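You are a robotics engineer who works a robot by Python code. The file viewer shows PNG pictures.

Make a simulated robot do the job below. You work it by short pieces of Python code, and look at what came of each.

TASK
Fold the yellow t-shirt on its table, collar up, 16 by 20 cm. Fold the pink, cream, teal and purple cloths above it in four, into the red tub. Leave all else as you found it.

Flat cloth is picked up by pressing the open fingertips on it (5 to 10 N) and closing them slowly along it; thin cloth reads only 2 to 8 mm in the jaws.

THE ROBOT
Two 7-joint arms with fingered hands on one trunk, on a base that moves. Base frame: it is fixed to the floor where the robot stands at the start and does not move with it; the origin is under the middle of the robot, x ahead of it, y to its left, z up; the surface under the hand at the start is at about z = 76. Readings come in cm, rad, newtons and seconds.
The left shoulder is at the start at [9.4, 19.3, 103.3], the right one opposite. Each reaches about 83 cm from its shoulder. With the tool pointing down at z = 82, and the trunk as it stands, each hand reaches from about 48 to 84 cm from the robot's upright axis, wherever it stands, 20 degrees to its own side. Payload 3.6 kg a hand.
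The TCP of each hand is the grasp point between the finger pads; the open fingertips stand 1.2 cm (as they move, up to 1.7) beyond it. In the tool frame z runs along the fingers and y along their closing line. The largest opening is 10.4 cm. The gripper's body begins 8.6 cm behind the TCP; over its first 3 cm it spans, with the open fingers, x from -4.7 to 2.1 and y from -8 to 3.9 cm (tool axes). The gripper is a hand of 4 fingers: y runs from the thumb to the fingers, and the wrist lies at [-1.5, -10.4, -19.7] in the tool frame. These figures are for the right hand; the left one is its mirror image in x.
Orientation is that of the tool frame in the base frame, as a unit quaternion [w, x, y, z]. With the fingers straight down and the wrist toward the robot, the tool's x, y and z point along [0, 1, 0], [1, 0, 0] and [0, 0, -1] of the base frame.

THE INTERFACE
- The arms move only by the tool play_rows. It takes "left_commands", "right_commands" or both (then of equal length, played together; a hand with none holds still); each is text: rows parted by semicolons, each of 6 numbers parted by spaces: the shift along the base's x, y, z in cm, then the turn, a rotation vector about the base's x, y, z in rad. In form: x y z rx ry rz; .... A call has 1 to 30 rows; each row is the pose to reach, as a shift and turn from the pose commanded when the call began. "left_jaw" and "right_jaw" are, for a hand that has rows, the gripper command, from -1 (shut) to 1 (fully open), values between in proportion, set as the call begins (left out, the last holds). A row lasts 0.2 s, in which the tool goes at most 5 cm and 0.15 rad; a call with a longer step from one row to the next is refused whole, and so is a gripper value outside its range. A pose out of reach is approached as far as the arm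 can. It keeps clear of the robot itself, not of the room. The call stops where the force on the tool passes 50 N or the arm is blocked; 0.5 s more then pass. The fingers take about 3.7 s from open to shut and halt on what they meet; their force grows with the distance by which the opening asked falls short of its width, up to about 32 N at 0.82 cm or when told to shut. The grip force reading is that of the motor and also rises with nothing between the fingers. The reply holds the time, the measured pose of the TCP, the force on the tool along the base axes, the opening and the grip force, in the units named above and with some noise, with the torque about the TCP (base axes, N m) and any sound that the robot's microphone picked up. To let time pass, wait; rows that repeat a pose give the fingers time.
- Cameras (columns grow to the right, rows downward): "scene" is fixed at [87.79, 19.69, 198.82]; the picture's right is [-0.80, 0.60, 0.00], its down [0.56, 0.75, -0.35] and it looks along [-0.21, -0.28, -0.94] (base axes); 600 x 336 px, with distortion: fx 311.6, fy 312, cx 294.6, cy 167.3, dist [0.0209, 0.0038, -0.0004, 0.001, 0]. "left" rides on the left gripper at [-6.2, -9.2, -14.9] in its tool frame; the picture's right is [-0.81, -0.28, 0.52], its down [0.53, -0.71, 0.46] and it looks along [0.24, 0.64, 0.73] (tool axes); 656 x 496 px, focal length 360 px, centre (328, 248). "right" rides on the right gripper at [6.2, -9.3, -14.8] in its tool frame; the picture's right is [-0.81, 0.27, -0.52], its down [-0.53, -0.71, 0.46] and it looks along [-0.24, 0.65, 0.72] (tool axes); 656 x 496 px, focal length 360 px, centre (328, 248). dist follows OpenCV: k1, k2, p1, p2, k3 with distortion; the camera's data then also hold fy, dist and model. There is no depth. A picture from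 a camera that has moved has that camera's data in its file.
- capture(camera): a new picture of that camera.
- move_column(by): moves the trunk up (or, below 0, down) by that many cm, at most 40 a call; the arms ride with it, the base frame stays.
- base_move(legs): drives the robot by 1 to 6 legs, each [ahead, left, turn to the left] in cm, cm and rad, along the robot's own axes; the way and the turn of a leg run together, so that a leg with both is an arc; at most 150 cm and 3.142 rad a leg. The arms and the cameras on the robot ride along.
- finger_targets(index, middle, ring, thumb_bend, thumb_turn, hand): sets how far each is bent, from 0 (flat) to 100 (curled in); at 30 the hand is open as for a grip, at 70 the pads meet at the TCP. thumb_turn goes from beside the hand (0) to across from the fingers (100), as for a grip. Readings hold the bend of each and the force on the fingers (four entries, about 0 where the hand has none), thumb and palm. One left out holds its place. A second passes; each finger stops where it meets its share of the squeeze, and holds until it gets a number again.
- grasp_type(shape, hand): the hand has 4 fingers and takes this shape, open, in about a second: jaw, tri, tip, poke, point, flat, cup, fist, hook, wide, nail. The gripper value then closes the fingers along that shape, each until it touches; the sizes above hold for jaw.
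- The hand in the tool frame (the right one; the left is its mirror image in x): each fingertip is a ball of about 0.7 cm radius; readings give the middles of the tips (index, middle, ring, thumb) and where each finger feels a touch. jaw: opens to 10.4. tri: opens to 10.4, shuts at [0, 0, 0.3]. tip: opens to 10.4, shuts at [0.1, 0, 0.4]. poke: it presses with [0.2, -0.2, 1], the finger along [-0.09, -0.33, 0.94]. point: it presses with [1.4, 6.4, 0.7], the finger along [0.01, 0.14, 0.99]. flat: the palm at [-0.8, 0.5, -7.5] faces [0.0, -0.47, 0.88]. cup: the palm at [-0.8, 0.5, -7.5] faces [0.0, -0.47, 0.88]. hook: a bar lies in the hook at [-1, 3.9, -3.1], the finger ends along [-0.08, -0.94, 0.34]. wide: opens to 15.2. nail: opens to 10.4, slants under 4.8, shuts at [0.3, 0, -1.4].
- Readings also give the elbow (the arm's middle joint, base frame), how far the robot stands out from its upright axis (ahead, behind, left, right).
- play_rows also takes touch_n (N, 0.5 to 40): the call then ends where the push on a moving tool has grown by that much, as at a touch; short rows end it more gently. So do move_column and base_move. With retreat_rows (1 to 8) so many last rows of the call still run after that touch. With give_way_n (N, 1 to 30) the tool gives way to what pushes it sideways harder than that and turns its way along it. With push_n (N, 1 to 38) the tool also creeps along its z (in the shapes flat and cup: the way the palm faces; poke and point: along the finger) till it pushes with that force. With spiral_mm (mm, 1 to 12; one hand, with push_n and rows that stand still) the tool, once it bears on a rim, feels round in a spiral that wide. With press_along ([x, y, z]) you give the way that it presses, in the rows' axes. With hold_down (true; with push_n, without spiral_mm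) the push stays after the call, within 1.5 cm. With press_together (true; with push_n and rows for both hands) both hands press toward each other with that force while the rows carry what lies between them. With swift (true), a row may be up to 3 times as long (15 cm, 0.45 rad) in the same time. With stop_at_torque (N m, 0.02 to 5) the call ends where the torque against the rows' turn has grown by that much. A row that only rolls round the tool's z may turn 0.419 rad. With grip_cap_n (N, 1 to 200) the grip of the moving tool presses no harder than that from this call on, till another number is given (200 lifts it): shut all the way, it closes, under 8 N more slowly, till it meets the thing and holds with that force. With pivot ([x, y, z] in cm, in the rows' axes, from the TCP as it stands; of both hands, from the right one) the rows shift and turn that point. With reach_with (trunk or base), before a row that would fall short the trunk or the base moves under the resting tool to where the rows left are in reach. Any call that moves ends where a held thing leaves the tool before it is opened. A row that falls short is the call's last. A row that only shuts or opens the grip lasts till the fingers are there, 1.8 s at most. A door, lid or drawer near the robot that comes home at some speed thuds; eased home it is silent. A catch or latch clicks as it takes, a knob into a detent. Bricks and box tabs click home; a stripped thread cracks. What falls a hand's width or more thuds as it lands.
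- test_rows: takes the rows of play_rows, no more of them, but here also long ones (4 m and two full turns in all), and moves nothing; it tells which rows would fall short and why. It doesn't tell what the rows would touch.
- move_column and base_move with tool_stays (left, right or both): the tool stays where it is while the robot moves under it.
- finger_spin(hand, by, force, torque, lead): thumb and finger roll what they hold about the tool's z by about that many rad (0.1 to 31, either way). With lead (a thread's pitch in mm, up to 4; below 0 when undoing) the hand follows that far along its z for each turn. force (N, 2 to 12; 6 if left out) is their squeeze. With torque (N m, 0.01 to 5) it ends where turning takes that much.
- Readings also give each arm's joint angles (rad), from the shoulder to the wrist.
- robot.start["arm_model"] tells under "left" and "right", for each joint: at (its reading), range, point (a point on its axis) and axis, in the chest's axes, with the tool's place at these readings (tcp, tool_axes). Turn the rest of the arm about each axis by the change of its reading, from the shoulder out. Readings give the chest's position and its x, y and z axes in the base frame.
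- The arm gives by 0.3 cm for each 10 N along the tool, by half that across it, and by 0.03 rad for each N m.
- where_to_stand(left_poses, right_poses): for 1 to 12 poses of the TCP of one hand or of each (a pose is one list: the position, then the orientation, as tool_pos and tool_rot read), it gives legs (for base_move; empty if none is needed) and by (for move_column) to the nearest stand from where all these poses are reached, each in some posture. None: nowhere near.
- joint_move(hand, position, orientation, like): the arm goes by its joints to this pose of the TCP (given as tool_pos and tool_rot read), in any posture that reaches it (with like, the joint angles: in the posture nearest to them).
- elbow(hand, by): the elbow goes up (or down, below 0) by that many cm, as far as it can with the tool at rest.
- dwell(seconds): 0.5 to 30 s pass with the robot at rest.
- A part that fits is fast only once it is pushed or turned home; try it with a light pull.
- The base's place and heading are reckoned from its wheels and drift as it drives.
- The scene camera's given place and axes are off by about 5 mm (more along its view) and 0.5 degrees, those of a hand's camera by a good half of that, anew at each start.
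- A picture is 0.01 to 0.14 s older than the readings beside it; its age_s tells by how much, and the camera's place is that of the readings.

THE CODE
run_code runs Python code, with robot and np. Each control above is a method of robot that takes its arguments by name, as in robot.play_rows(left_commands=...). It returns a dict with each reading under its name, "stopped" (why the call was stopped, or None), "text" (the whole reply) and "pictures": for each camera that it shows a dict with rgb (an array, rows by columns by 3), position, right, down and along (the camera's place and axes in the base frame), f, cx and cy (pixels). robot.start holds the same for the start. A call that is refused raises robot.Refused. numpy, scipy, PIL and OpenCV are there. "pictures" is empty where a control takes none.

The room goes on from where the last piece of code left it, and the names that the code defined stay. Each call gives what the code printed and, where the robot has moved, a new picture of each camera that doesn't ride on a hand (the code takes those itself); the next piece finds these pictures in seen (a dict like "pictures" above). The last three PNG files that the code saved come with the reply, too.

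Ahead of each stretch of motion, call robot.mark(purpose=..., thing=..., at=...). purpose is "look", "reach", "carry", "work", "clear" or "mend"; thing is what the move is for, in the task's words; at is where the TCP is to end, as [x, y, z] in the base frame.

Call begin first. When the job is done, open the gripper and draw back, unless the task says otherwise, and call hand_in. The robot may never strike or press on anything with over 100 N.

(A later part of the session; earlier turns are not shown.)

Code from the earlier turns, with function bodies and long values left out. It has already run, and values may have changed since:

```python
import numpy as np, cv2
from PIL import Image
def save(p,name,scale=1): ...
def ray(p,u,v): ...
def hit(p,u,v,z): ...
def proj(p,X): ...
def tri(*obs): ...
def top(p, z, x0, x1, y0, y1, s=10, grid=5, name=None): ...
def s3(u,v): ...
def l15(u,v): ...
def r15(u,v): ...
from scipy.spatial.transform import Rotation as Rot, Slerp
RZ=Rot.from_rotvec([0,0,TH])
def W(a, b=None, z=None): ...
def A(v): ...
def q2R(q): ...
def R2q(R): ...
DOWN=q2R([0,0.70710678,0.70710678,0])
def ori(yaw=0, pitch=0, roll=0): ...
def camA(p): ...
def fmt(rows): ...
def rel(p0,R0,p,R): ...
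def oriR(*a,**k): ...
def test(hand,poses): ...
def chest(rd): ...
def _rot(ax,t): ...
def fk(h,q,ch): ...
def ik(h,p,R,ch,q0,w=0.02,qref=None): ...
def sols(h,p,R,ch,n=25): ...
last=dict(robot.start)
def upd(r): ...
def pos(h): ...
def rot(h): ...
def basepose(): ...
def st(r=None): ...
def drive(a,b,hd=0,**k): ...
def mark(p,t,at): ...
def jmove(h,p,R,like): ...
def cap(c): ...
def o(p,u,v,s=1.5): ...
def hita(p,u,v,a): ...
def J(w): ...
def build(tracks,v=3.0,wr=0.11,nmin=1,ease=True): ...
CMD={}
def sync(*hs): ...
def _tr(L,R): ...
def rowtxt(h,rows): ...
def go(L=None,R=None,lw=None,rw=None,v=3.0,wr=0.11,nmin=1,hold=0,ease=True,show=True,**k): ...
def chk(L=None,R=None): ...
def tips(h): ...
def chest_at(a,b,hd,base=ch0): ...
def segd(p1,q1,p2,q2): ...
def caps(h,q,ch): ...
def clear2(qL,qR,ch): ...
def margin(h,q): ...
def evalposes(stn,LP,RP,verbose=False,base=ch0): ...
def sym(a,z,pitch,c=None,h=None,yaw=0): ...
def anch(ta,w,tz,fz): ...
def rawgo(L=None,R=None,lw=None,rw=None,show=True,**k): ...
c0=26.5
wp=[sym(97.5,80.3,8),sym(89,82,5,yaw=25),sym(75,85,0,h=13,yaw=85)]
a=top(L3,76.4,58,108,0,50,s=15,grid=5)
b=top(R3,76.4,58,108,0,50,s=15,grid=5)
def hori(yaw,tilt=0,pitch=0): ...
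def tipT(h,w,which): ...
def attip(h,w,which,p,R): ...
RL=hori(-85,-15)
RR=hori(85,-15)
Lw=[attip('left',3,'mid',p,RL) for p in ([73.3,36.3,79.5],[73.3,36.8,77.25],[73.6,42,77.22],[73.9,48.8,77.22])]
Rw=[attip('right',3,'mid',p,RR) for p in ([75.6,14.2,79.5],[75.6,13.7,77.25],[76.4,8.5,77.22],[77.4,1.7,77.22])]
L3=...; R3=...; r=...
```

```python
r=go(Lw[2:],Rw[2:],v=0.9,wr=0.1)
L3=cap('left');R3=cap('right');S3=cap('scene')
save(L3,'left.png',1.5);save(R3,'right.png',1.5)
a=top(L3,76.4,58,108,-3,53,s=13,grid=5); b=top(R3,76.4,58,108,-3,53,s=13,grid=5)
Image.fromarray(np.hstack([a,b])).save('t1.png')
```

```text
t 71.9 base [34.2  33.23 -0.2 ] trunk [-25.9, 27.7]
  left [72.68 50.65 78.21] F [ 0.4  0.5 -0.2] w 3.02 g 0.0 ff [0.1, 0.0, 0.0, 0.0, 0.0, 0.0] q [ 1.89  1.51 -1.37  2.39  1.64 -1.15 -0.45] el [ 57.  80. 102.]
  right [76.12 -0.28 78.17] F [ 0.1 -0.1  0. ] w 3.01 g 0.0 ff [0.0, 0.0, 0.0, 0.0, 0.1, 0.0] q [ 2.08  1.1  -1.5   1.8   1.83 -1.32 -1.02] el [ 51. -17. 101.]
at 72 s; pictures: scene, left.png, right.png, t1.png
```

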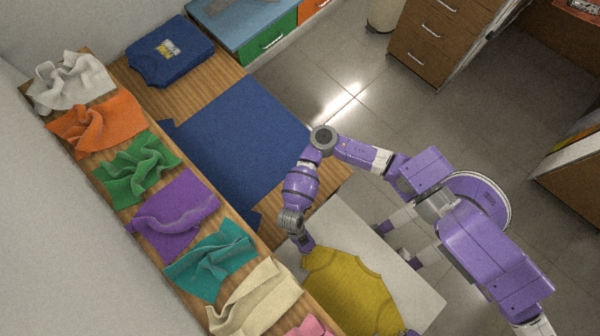

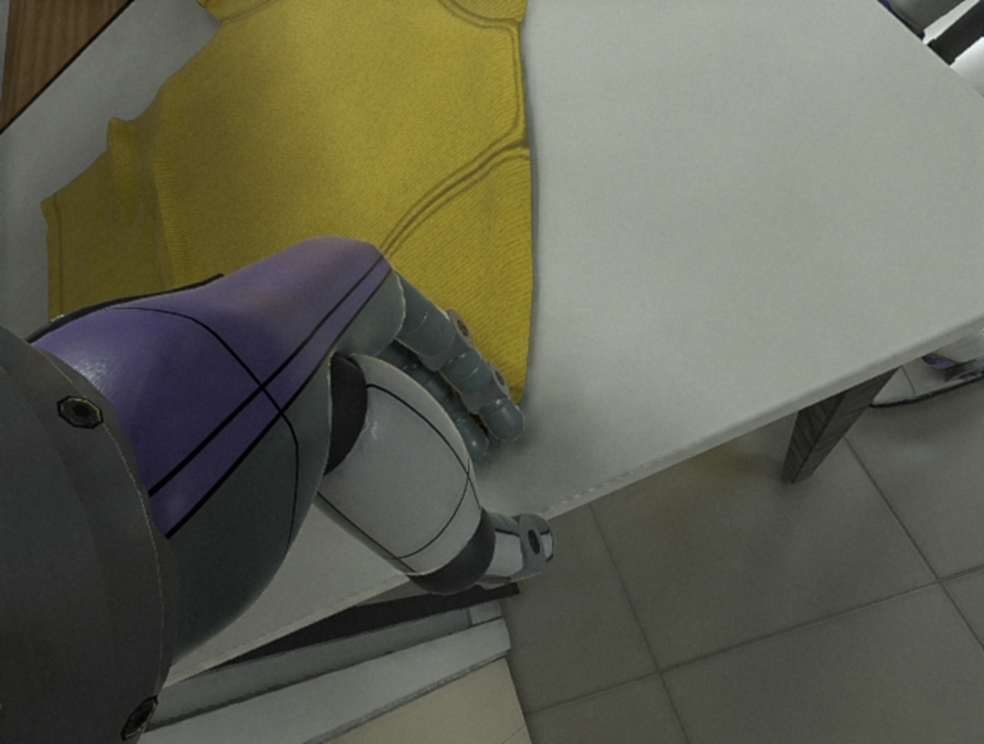

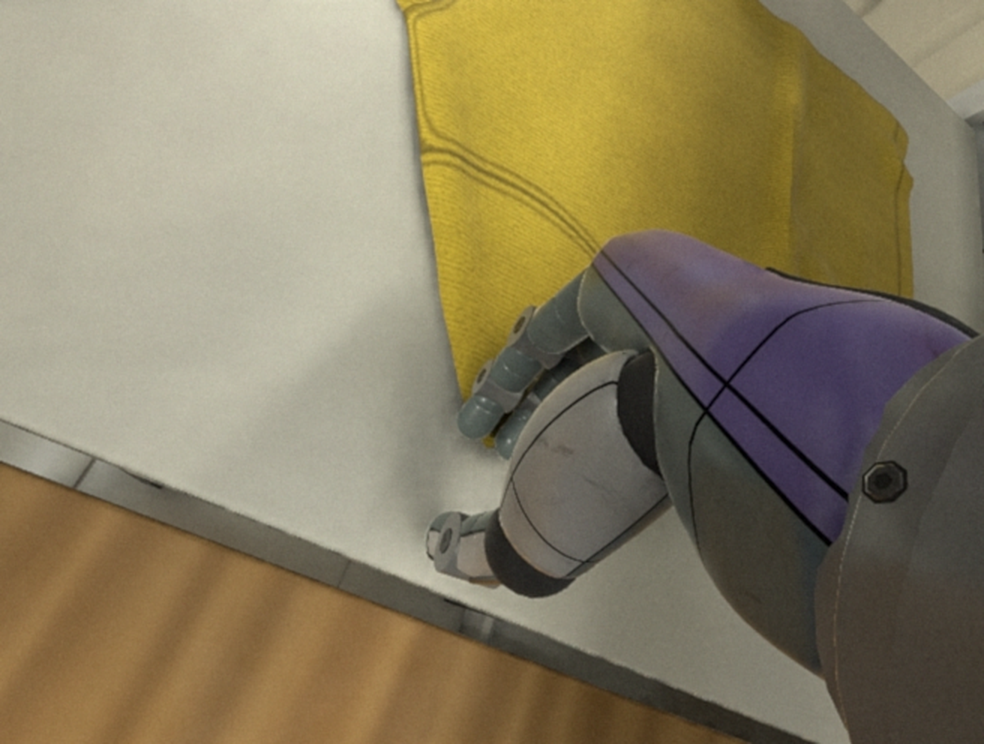

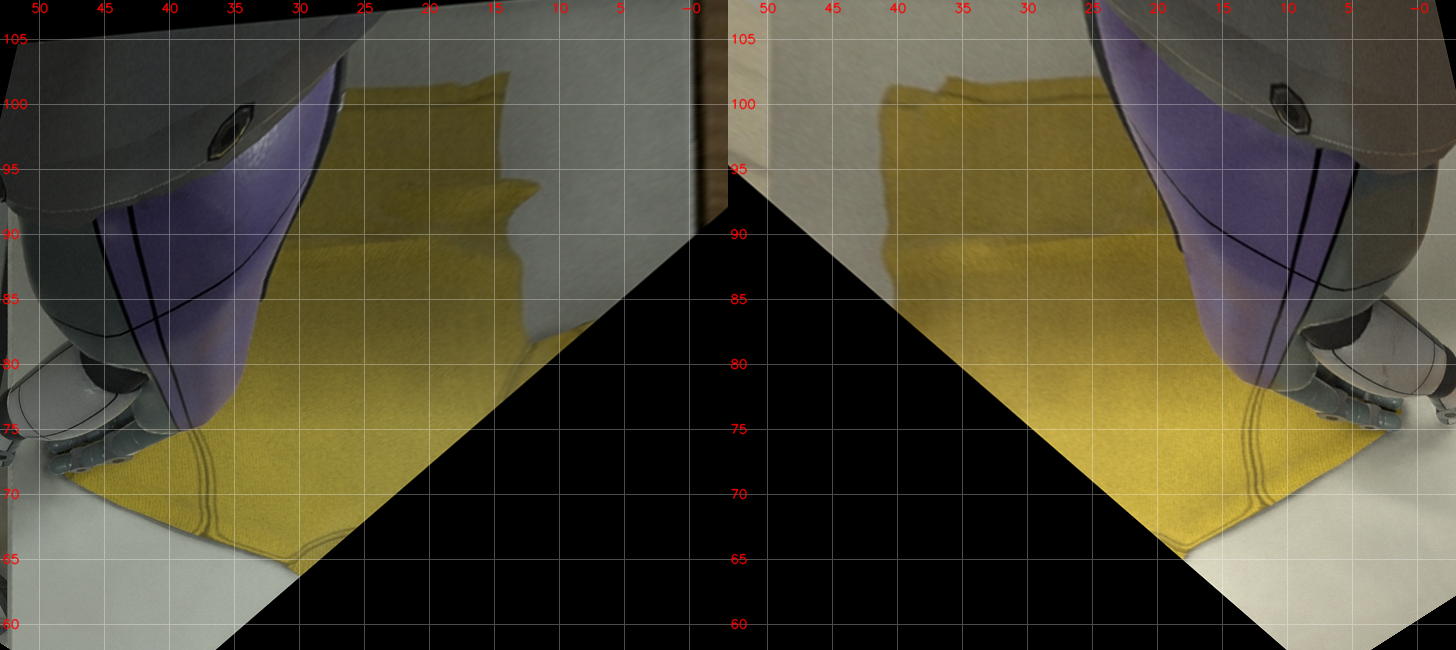

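```python
def boxd(X,lo,hi): return np.linalg.norm(np.maximum(0,np.maximum(np.array(lo)-X,X-np.array(hi))),axis=-1)
def shelfclear():
    out={}
    for h in ('left','right'):
        d=99
        for a,b,r_ in caps(h,np.array(last[h+'_joint angles']),chest(last))[:3]:
            X=A(a+(b-a)*np.linspace(0,1,15)[:,None]); d=min(d,boxd(X,[87.5,-100,108.4],[113,52,110.5]).min()-r_)
        out[h]=round(float(d),1)
    print('shelf clearance',out,'arms',round(clear2(np.array(last['left_joint angles']),np.array(last['right_joint angles']),chest(last)),1))
SO=np.array([64.1,24.3]); SA=np.radians(4.7)
def SF(u,v,z): return np.array([SO[0]+u*np.cos(SA)-v*np.sin(SA),SO[1]+u*np.sin(SA)+v*np.cos(SA),z])
Lw=[([74,49,81],hori(-82,-10)),([88,33,81.5],hori(-70,5)),([99,17,80.3],hori(-60,3))]
Rw=[([76,0.3,80.5],hori(87,-12)),(SF(11,-21.5,81),hori(92,-3)),(SF(11,-20,80.3),hori(94.7,0))]
r=chk(Lw,Rw)
if 'every row' in r['text']:
    mark('reach','yellow t-shirt: right hem corner and right cuff',Lw[-1][0])
    r=go(Lw,Rw,lw=2.7,rw=2.7,v=2.8,wr=0.1); shelfclear()
    L3=cap('left');R3=cap('right');S3=cap('scene')
    save(L3,'left.png',1.5);save(R3,'right.png',1.5)
    a=top(L3,76.3,60,108,-3,35,s=17,grid=5); b=top(R3,76.3,60,108,-3,35,s=17,grid=5)
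    Image.fromarray(np.hstack([a,b])).save('t1.png')
```

```text
every row is in reach
t 76.0 base [34.2  33.23 -0.2 ] trunk [-25.9, 27.7]
  left [98.98 17.02 80.31] F [-0.5  0.2 -0.3] w 2.82 g 0.1 ff [0.1, 0.1, 0.1, 0.0, 0.1, 0.0] q [ 2.04  0.32 -1.4   1.2   1.38 -0.92  0.01] el [78. 51. 99.]
  right [76.73  5.29 80.29] F [-0.  -0.1 -0.1] w 2.78 g 0.1 ff [0.0, 0.0, 0.0, 0.1, 0.1, 0.0] q [ 2.    1.04 -1.4   1.73  2.08 -1.34 -1.23] el [ 52. -16. 100.]
shelf clearance {'left': 2.9, 'right': 5.9} arms 15.7
at 76 s; pictures: scene, left.png, right.png, t1.png
```

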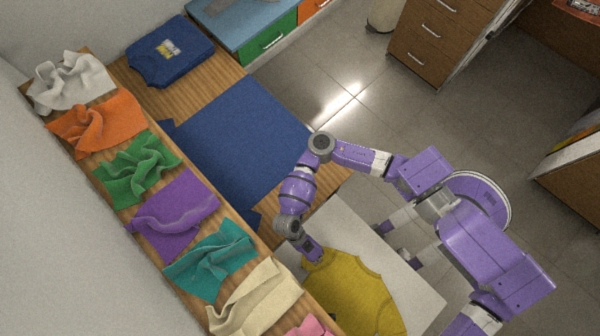

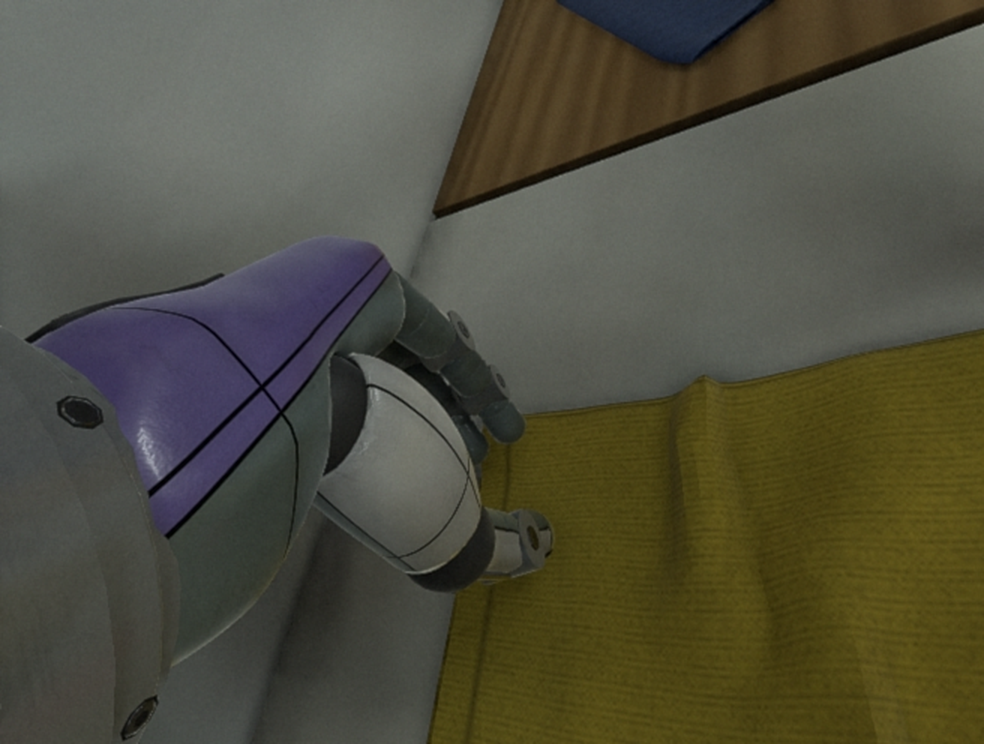

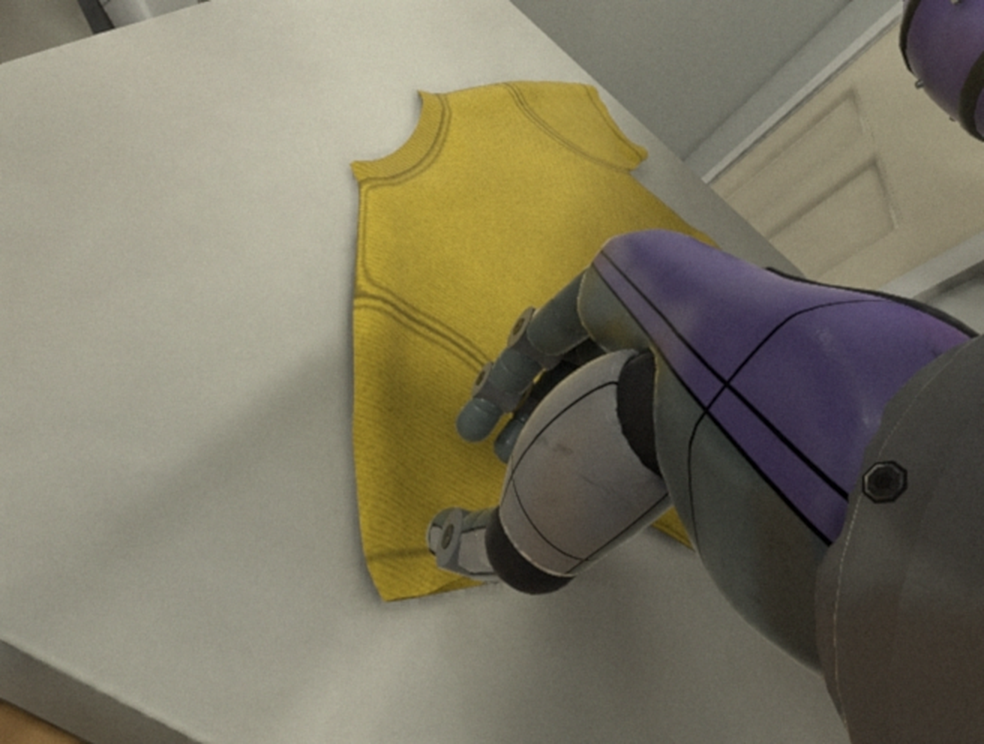

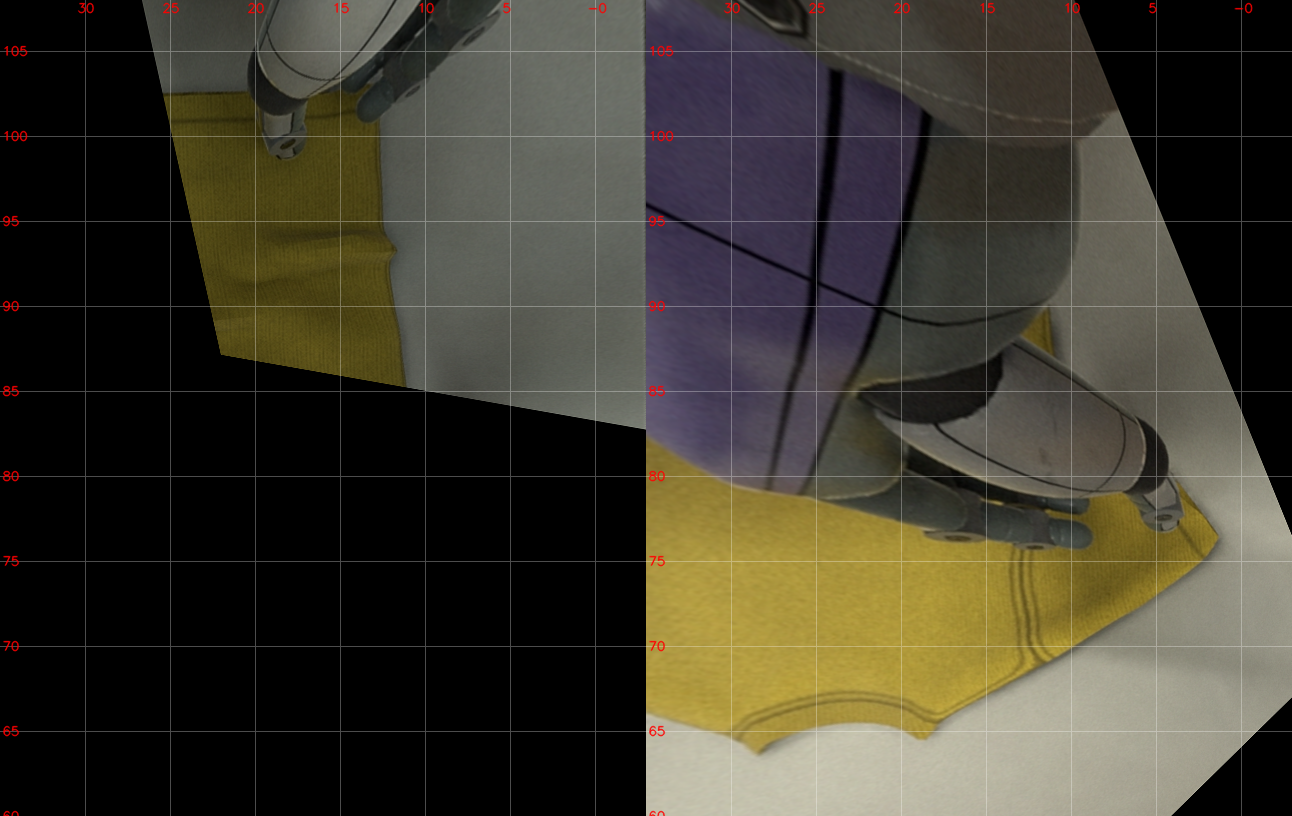

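```python
def press(hs,f=6,n=3):
    for i in range(3):
        r=go(**{('L' if h=='left' else 'R'):[CMD[h]] for h in hs},hold=n-1,push_n=f,show=False)
        if all(last[h+'_wrist_force'][2]>f*0.65 for h in hs): break
    return r
def close(shifts,f=6,w=2.7,extra=3):
    n=int(np.ceil(w/0.56)); kw={}
    for h,s in shifts.items():
        p,R=CMD[h]; d=A(R.apply([0,1,0]))*s; d[2]=0
        rows=[(p+d*min(1,(i+1)/n),R) for i in range(n+extra)]
        kw['L' if h=='left' else 'R']=rows; kw['lw' if h=='left' else 'rw']=0
    return rawgo(push_n=f,**kw)
r=go([([100.4,15.1,78.3],hori(-62,0.5)),[100.4,15.1,77.4]],[([77,4.6,78.3],hori(94.7,0.5)),[77,4.6,77.4]],v=1.2)
r=press(['left','right']); st()
r=close({'left':-1.2,'right':1.2})
L3=cap('left');R3=cap('right')
save(L3,'left.png',1.5);save(R3,'right.png',1.5)
```

```text
t 77.5 base [34.2  33.22 -0.2 ] trunk [-25.9, 27.7]
  left [100.43  15.1   77.38] F [ 0.1 -0.   0.6] w 2.82 g 0.1 ff [0.1, 0.1, 0.1, 0.1, 0.1, 0.0] q [ 2.01  0.18 -1.39  0.95  1.43 -0.92 -0.16] el [78. 47. 98.]
  right [77.03  4.61 77.4 ] F [-0.  -0.1  0.9] w 2.78 g 0.0 ff [0.0, 0.1, 0.0, 0.0, 0.0, 0.0] q [ 1.97  1.03 -1.44  1.69  2.07 -1.3  -1.3 ] el [ 52. -16.  99.]
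t 78.6 base [34.2  33.23 -0.2 ] trunk [-25.9, 27.7]
  left [100.38  15.07  77.3 ] F [-0.6  0.9  7.2] w 2.63 g 0.1 ff [0.0, 0.0, 0.0, 0.0, 0.0, 0.0] q [ 2.    0.17 -1.39  0.93  1.44 -0.93 -0.18] el [78. 47. 98.]
  right [77.    4.67 77.38] F [ 0.2 -0.4  6.2] w 2.6 g 0.0 ff [0.1, 0.0, 0.0, 0.0, 0.0, 0.0] q [ 1.96  1.03 -1.44  1.68  2.07 -1.29 -1.3 ] el [ 52. -16.  99.]
t 80.7 base [34.2  33.23 -0.2 ] trunk [-25.9, 27.7]
  left [99.88 16.14 77.36] F [-0.1  0.1  5.5] w 0.0 g 31.9 ff [0.0, 0.1, 0.0, 0.0, 0.0, 0.0] q [ 2.    0.22 -1.39  1.02  1.42 -0.93 -0.14] el [78. 48. 97.]
  right [76.9   5.86 77.27] F [-0.8 -0.2  3.3] w 0.0 g 32.3 ff [0.0, 0.0, 0.0, 0.0, 0.0, 0.0] q [ 1.96  1.02 -1.44  1.71  2.06 -1.27 -1.27] el [ 53. -16.  99.]
at 81 s; pictures: scene, left.png, right.png
```

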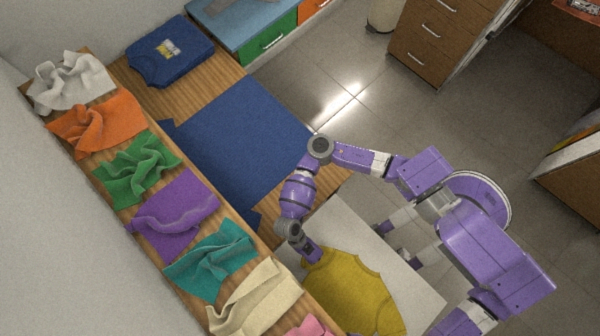

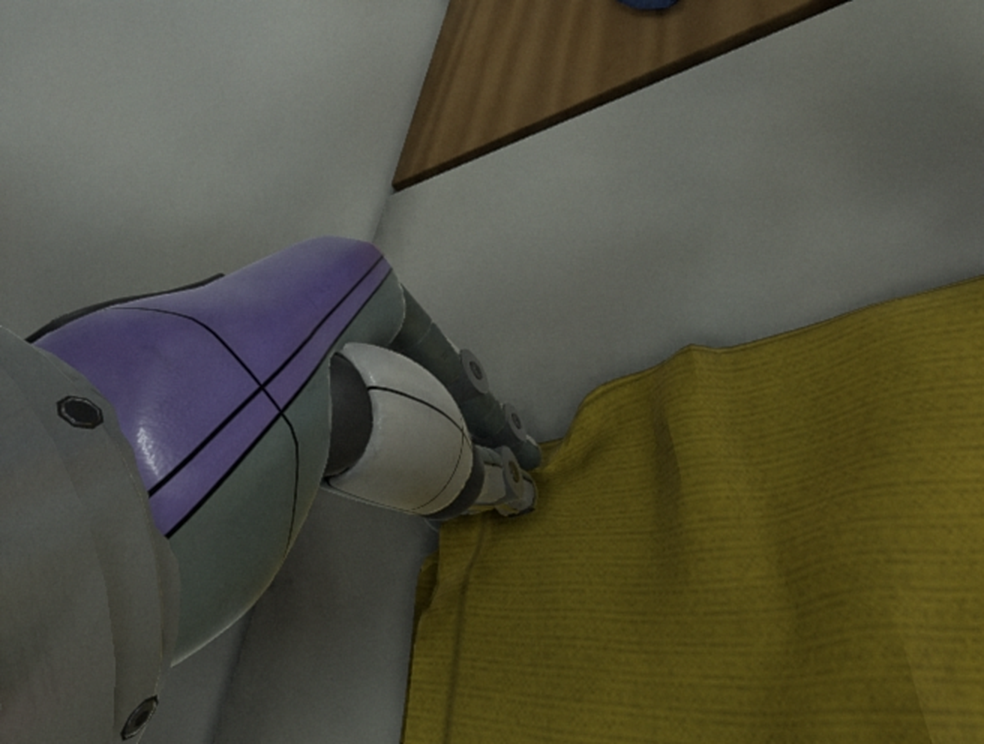

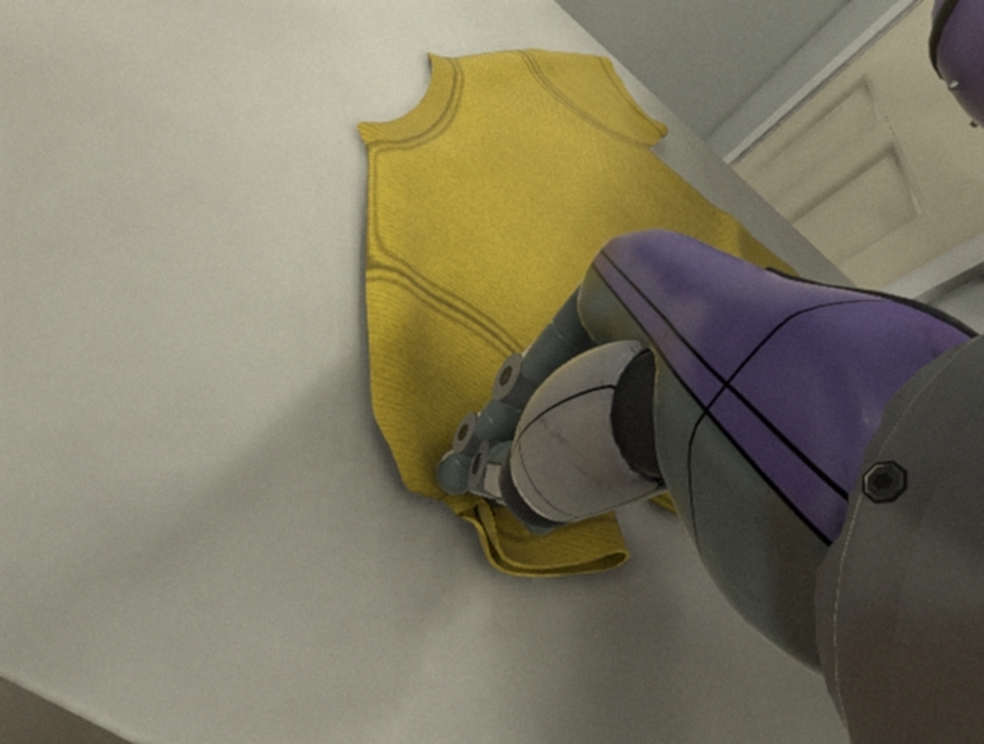

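```python
print(last['left_fingertips'],last['right_fingertips'])
mark('work','yellow t-shirt: fold the right side in',SF(11,3,79))
pL,pR=pos('left'),pos('right')
r=go([pL+[0.2,0.5,2.3]],[pR+[-0.2,0.4,3]],v=1.0)
L3=cap('left');R3=cap('right')
save(L3,'left.png',1.5);save(R3,'right.png',1.5)
print(last['left_fingertips'],last['right_fingertips'])
```

```text
[[-0.65, 0.57, 0.53], [1.18, 0.19, 0.36], [2.7, -0.06, -0.04], [0.09, -0.52, 0.45]] [[0.69, -0.14, 0.28], [-1.17, 0.16, 0.31], [-2.65, -0.09, 0.03], [-0.24, 0.39, -0.08]]
t 82.8 base [34.2  33.22 -0.2 ] trunk [-25.9, 27.7]
  left [100.04  16.6   79.3 ] F [-0.3  0.2  0. ] w 0.0 g 31.8 ff [0.0, 0.0, 0.0, 0.0, 0.1, 0.0] q [ 2.03  0.24 -1.37  1.03  1.43 -0.97 -0.14] el [78. 49. 98.]
  right [76.66  6.19 80.17] F [ 0.1 -0.3  0.2] w 0.0 g 3.1 ff [0.0, 0.0, 0.1, 0.1, 0.1, 0.1] q [ 2.    1.03 -1.41  1.74  2.08 -1.32 -1.21] el [ 53. -16. 100.]
[[-0.86, 0.38, 0.35], [1.07, 0.52, 0.63], [2.7, -0.06, -0.04], [0.16, -0.04, 0.33]] [[0.66, 0.09, 0.43], [-1.22, 0.28, 0.36], [-2.68, 0.32, 0.11], [-0.26, 0.22, 0.01]]
at 83 s; pictures: scene, left.png, right.png
```

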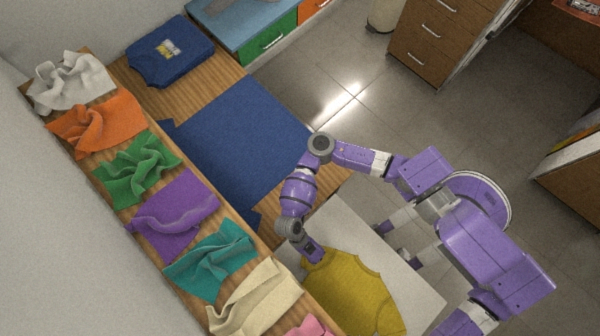

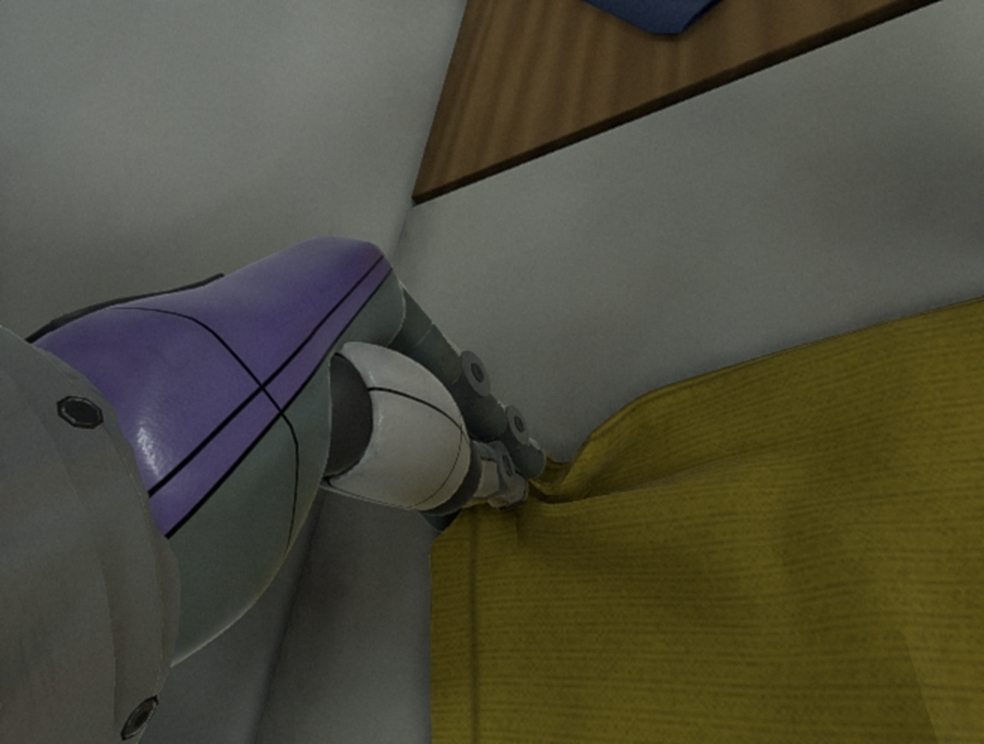

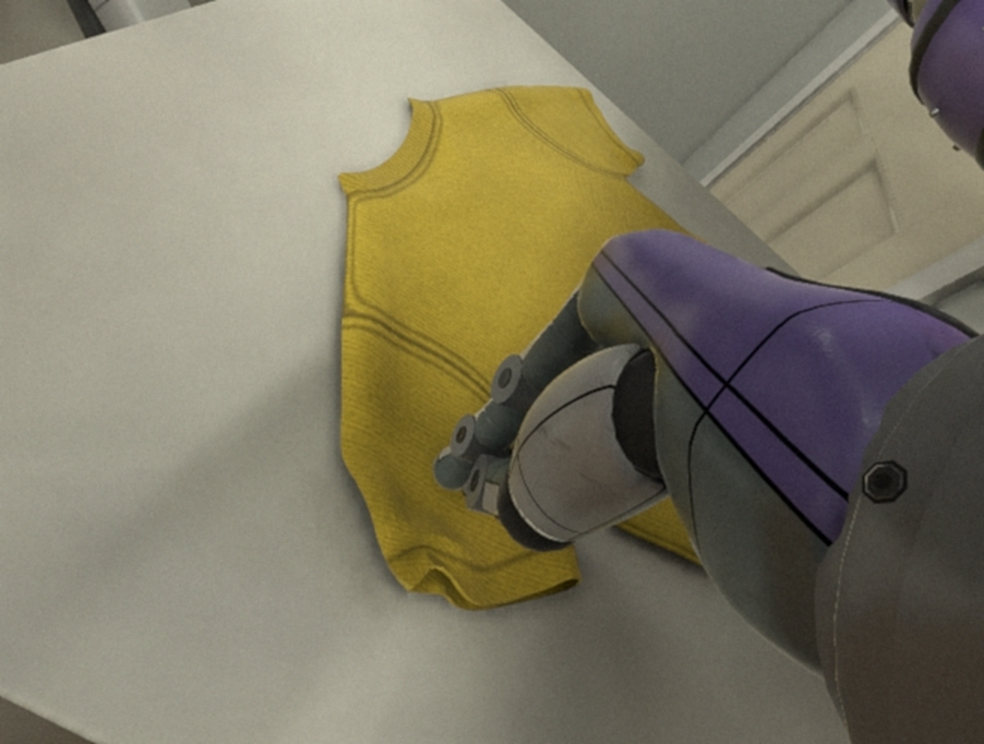

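```python
a=top(L3,77,85,108,5,30,s=30,grid=5); b=top(R3,76.4,62,85,-3,22,s=30,grid=5)
Image.fromarray(np.hstack([a,b])).save('t1.png')
Image.fromarray(L3['rgb'][250:400,280:480]).resize((1000,750),Image.LANCZOS).save('t2.png')
```

```text
at 83 s; pictures: t1.png, t2.png
```

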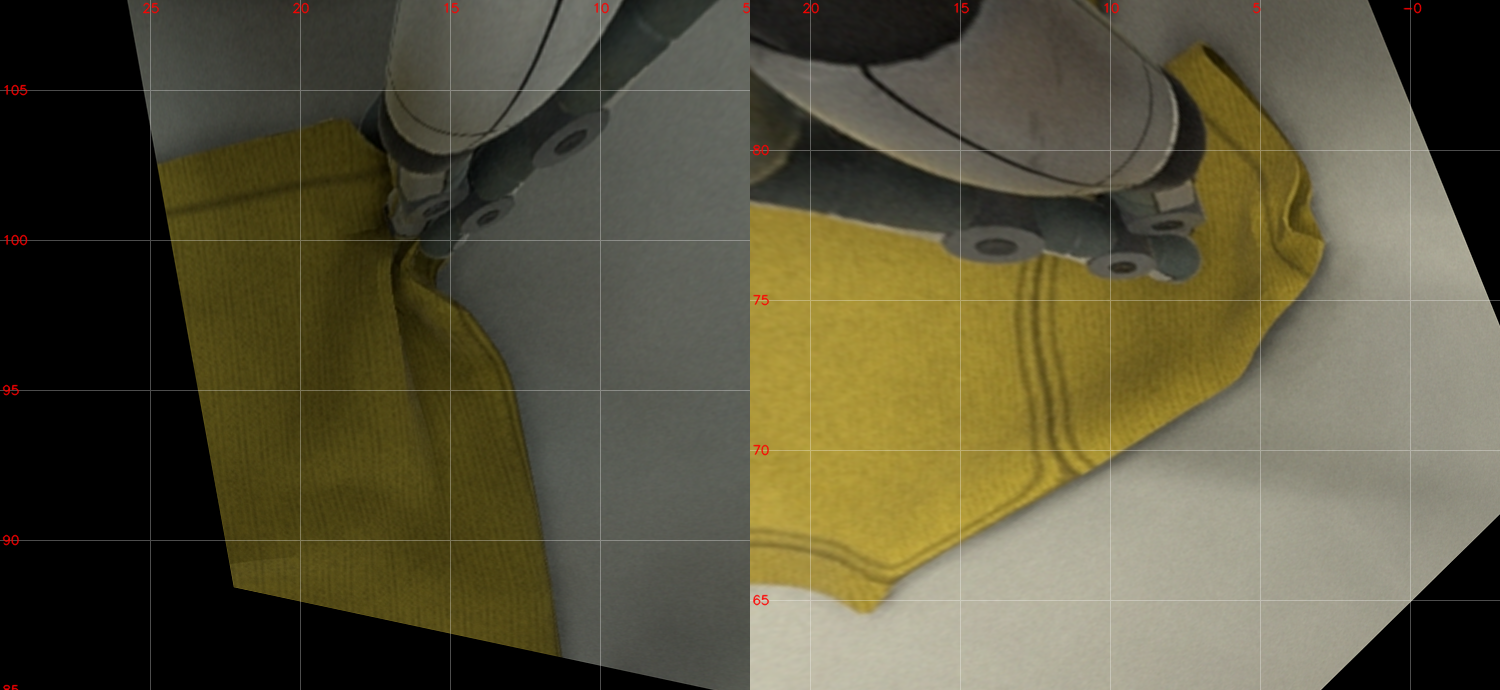

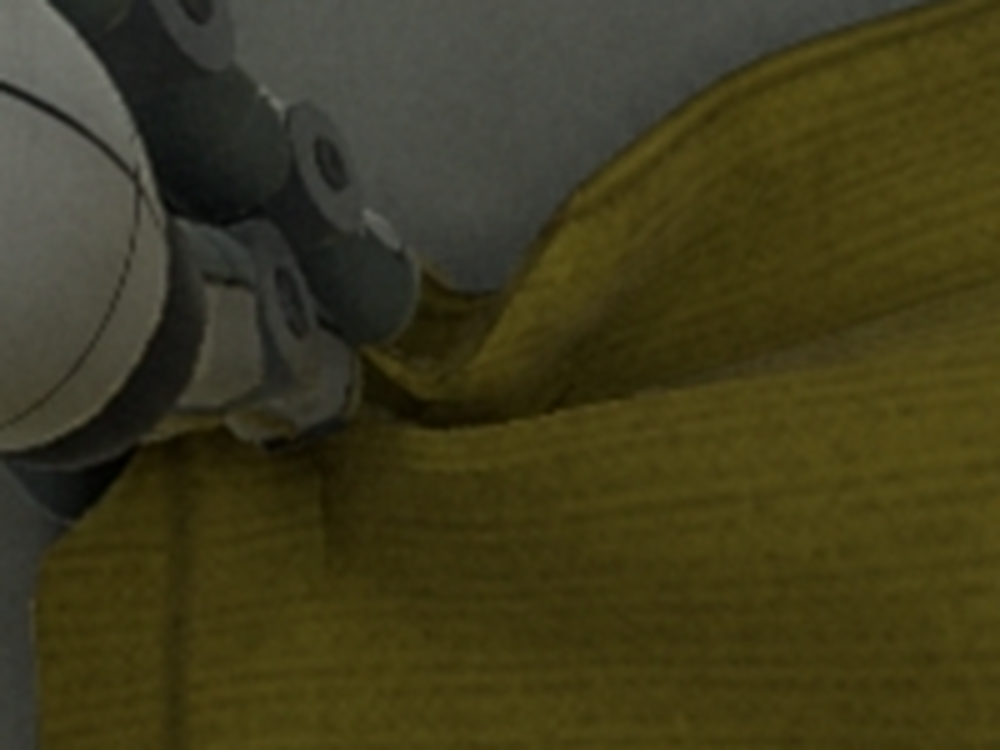

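```python
mark('mend','yellow t-shirt: pinch the right cuff again',[77.3,6.3,77.3])
r=go(R=[([77.2,6.3,79.3],hori(94.7,0))],rw=3.8,nmin=6)
r=go(R=[[77.2,6.3,77.4]],v=1.0)
r=press(['right'],7); st()
r=close({'right':1.3},f=7,w=3.8)
print(last['right_fingertips'])
R3=cap('right'); save(R3,'right.png',1.5)
```

```text
t 84.9 base [34.2  33.23 -0.2 ] trunk [-25.9, 27.7]
  left [100.05  16.62  79.29] F [-0.6  0.1  0.1] w 0.0 g 31.9 ff [0.0, 0.0, 0.0, 0.0, 0.0, 0.0] q [ 2.03  0.24 -1.37  1.03  1.43 -0.97 -0.14] el [78. 49. 98.]
  right [77.24  6.24 79.13] F [0.2 0.3 0.1] w 3.8 g 0.1 ff [0.0, 0.0, 0.1, 0.0, 0.1, 0.0] q [ 1.99  1.01 -1.41  1.72  2.06 -1.31 -1.23] el [ 53. -16. 100.]
t 85.9 base [34.2  33.23 -0.2 ] trunk [-25.9, 27.7]
  left [100.03  16.63  79.31] F [-0.1 -0.1  0.1] w 0.0 g 31.8 ff [0.0, 0.0, 0.0, 0.0, 0.0, 0.1] q [ 2.03  0.24 -1.37  1.03  1.43 -0.97 -0.14] el [78. 49. 98.]
  right [77.21  6.21 77.39] F [0.3 0.4 2.5] w 3.71 g 0.0 ff [0.0, 0.1, 0.1, 0.0, 0.0, 0.0] q [ 1.95  1.   -1.42  1.71  2.04 -1.29 -1.25] el [ 53. -15.  99.]
t 86.6 base [34.2  33.22 -0.2 ] trunk [-25.9, 27.7]
  left [100.01  16.64  79.32] F [-0.3  0.  -0.1] w 0.0 g 32.0 ff [0.1, 0.0, 0.0, 0.0, 0.1, 0.0] q [ 2.03  0.24 -1.37  1.03  1.43 -0.97 -0.14] el [78. 49. 98.]
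  right [77.23  6.22 77.35] F [-0.3 -0.4  7.2] w 3.76 g 0.1 ff [0.0, 0.0, 0.0, 0.0, 0.1, 0.1] q [ 1.95  1.   -1.42  1.71  2.04 -1.29 -1.25] el [ 53. -15.  99.]
t 88.8 base [34.2  33.22 -0.2 ] trunk [-25.9, 27.7]
  left [100.02  16.62  79.31] F [-0.  -0.2  0. ] w 0.0 g 32.0 ff [0.0, 0.0, 0.0, 0.0, 0.1, 0.1] q [ 2.03  0.24 -1.37  1.03  1.43 -0.97 -0.14] el [78. 49. 98.]
  right [77.13  7.49 77.37] F [-0.1 -1.4  5.8] w 0.0 g 32.0 ff [0.0, 0.0, 0.0, 0.0, 0.0, 0.0] q [ 1.95  0.99 -1.42  1.74  2.02 -1.27 -1.21] el [ 53. -15.  99.]
[[0.68, 0.33, 0.36], [-0.93, 0.25, 0.39], [-2.7, 0.03, 0.02], [0.02, -1.0, 0.29]]
at 89 s; pictures: scene, right.png
```

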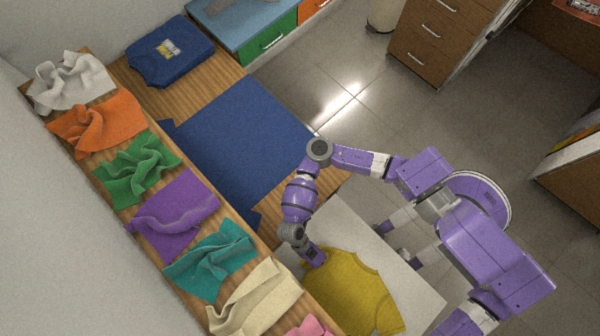

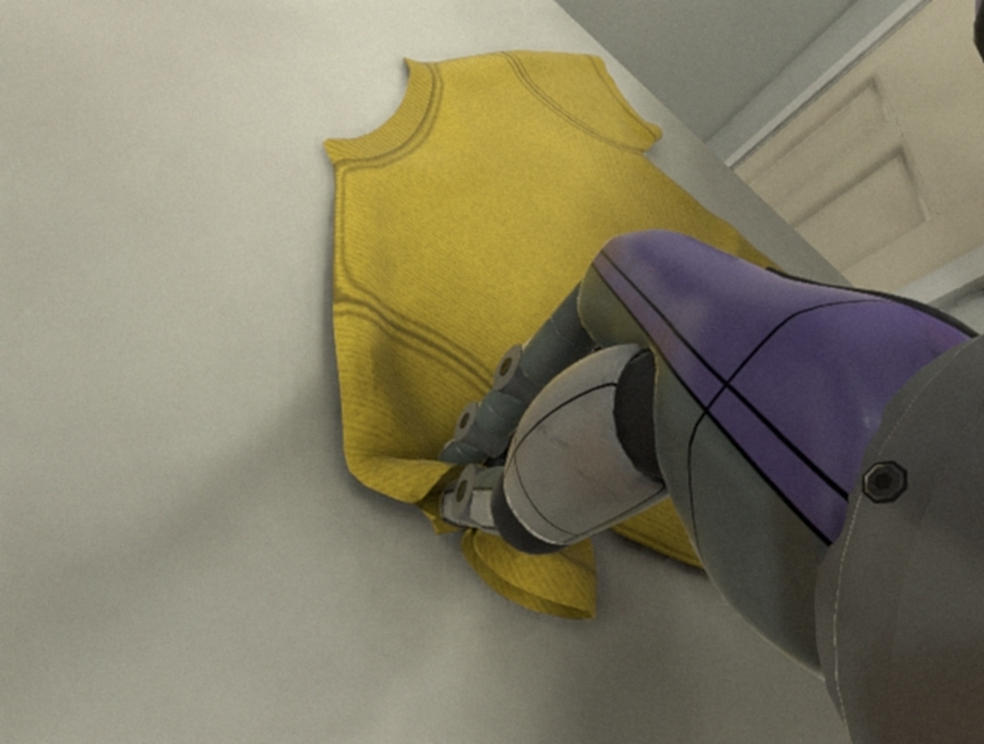

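```python
mark('work','yellow t-shirt: fold the right side in',SF(11.2,1.2,79.3))
Lw=[(SF(35.5,-10.2,79.6),hori(-62,5)),(SF(35.6,-8.4,79.9),hori(-63,12)),(SF(35.6,-6.6,79.7),hori(-64,20)),(SF(35.5,-5.2,79.0),hori(-65,25))]
Rw=[(SF(11.4,-15,81.5),hori(94.7,-8)),(SF(11.2,-8.5,84),hori(94.7,-20)),(SF(11.2,-2.5,82.5),hori(94.7,-32)),(SF(11.2,1.2,79.5),hori(94.7,-40))]
r=chk(Lw,Rw)
if 'every row' in r['text']:
    r=go(Lw,Rw,v=1.6,wr=0.08); shelfclear()
    L3=cap('left');R3=cap('right');S3=cap('scene')
    save(L3,'left.png',1.5);save(R3,'right.png',1.5)
    a=top(L3,76.8,60,108,5,45,s=13,grid=5); b=top(R3,76.8,60,108,5,45,s=13,grid=5); c=top(S3,76.8,60,108,5,45,s=13,grid=5)
    Image.fromarray(np.hstack([a,b,c])).save('t1.png')
```

```text
every row is in reach
t 92.8 base [34.2  33.23 -0.2 ] trunk [-25.9, 27.7]
  left [99.92 22.1  78.62] F [-1.  -0.3  0.4] w 0.0 g 32.0 ff [0.1, 0.0, 0.1, 0.0, 0.1, 0.0] q [ 1.76  0.6  -1.22  1.42  1.52 -0.56 -0.37] el [74. 60. 92.]
  right [75.13 26.41 79.23] F [ 0.6 -0.1  0. ] w 0.0 g 32.3 ff [0.0, 0.1, 0.0, 0.0, 0.0, 0.0] q [ 2.26  0.2  -1.68  1.83  1.58 -1.51 -0.22] el [ 69.   3. 104.]
shelf clearance {'left': 10.3, 'right': 7.5} arms 5.6
at 93 s; pictures: scene, left.png, right.png, t1.png
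```

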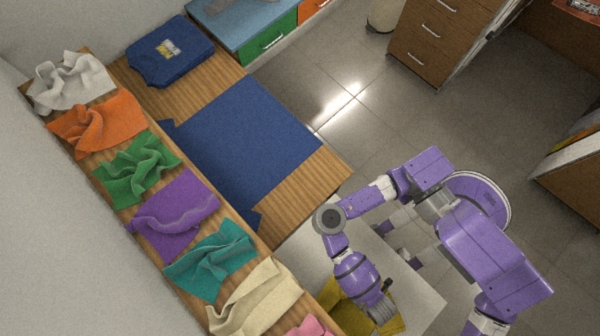

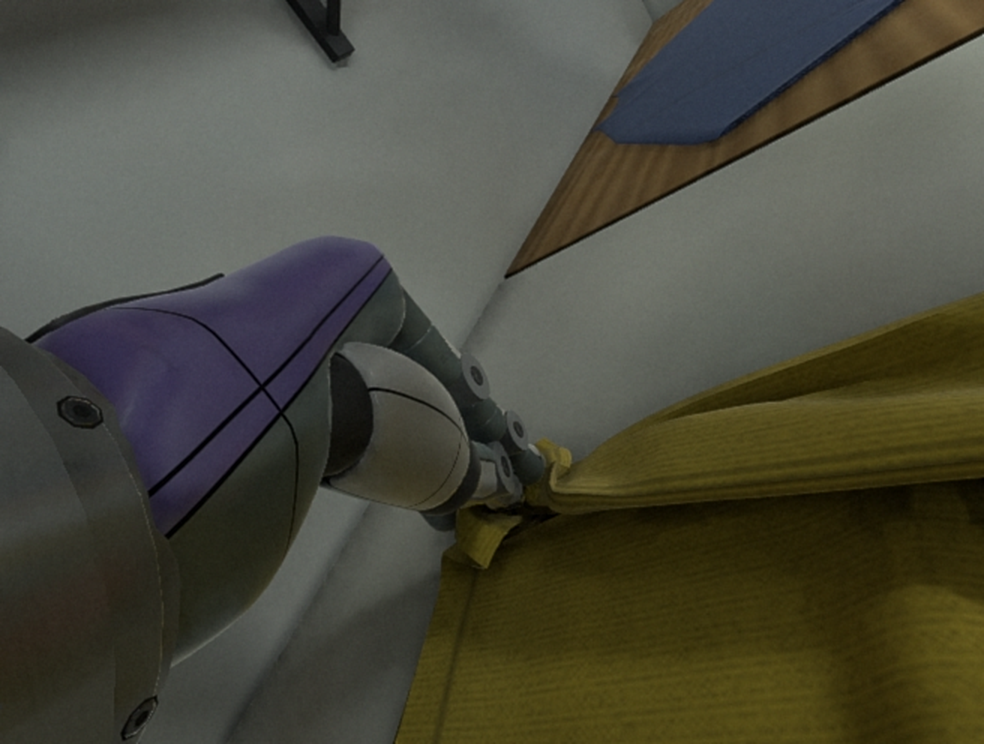

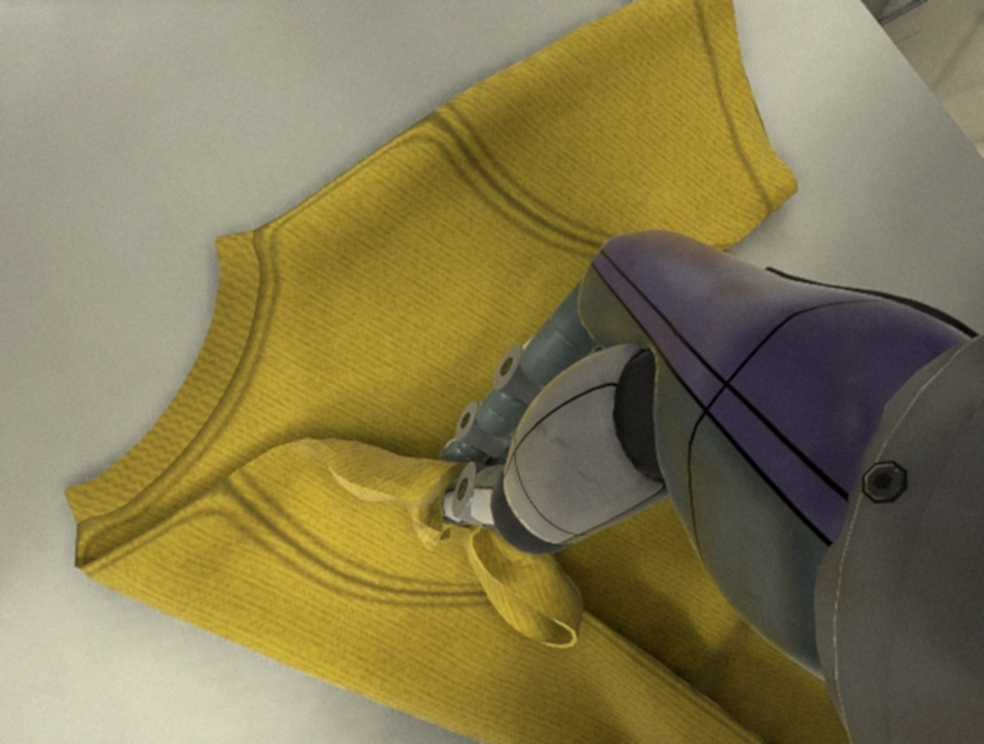

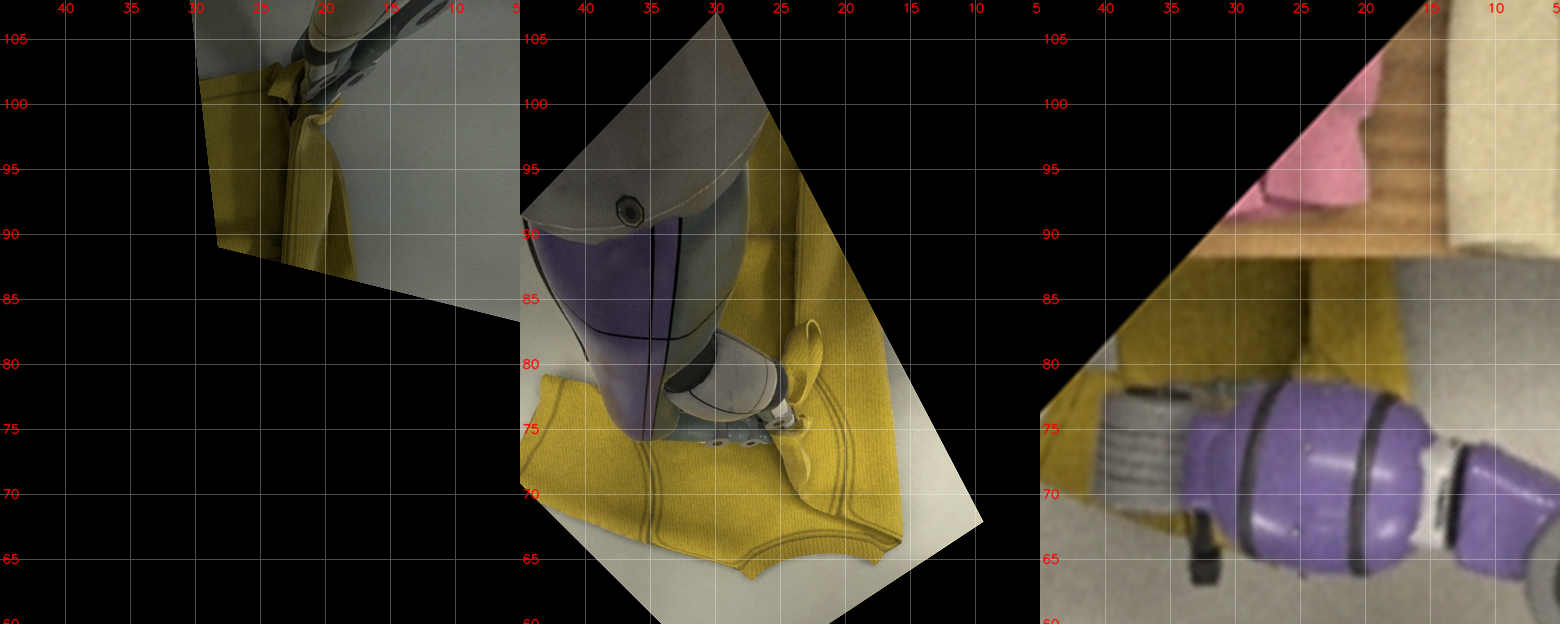

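```python
r=go([SF(35.5,-5.8,78.9)],[SF(11.2,0.3,79.3)],v=0.6,show=False)
mark('clear','yellow t-shirt',SF(11.2,2,81))
r=go([(SF(35.5,-4.8,79.1),hori(-65,20))],[(SF(11.2,1.5,79.7),hori(94.7,-36))],lw=3.2,rw=3.2,nmin=6,show=False)
r=go([(SF(35,-4,81.5),hori(-68,10))],[(SF(11.2,0,83),hori(94.7,-20))],v=1.5)
L3=cap('left');R3=cap('right');S3=cap('scene')
save(L3,'left.png',1.5);save(R3,'right.png',1.5)
a=top(L3,76.8,60,108,5,45,s=13,grid=5); b=top(R3,76.8,60,108,5,45,s=13,grid=5); c=top(S3,76.8,60,108,5,45,s=13,grid=5)
Image.fromarray(np.hstack([a,b,c])).save('t1.png')
```

```text
t 96.9 base [34.2  33.23 -0.2 ] trunk [-25.9, 27.7]
  left [99.24 23.21 81.07] F [-0.1  0.3  0.4] w 3.3 g 0.1 ff [0.1, 0.0, 0.0, 0.0, 0.1, 0.0] q [ 1.94  0.53 -1.27  1.34  1.53 -0.88 -0.31] el [77. 58. 97.]
  right [75.24 25.27 82.68] F [ 0.3 -0.2 -0.1] w 3.45 g 0.0 ff [0.1, 0.0, 0.1, 0.0, 0.0, 0.1] q [ 2.2   0.46 -1.51  1.94  1.7  -1.35 -0.39] el [ 66.  -4. 103.]
at 97 s; pictures: scene, left.png, right.png, t1.png
```

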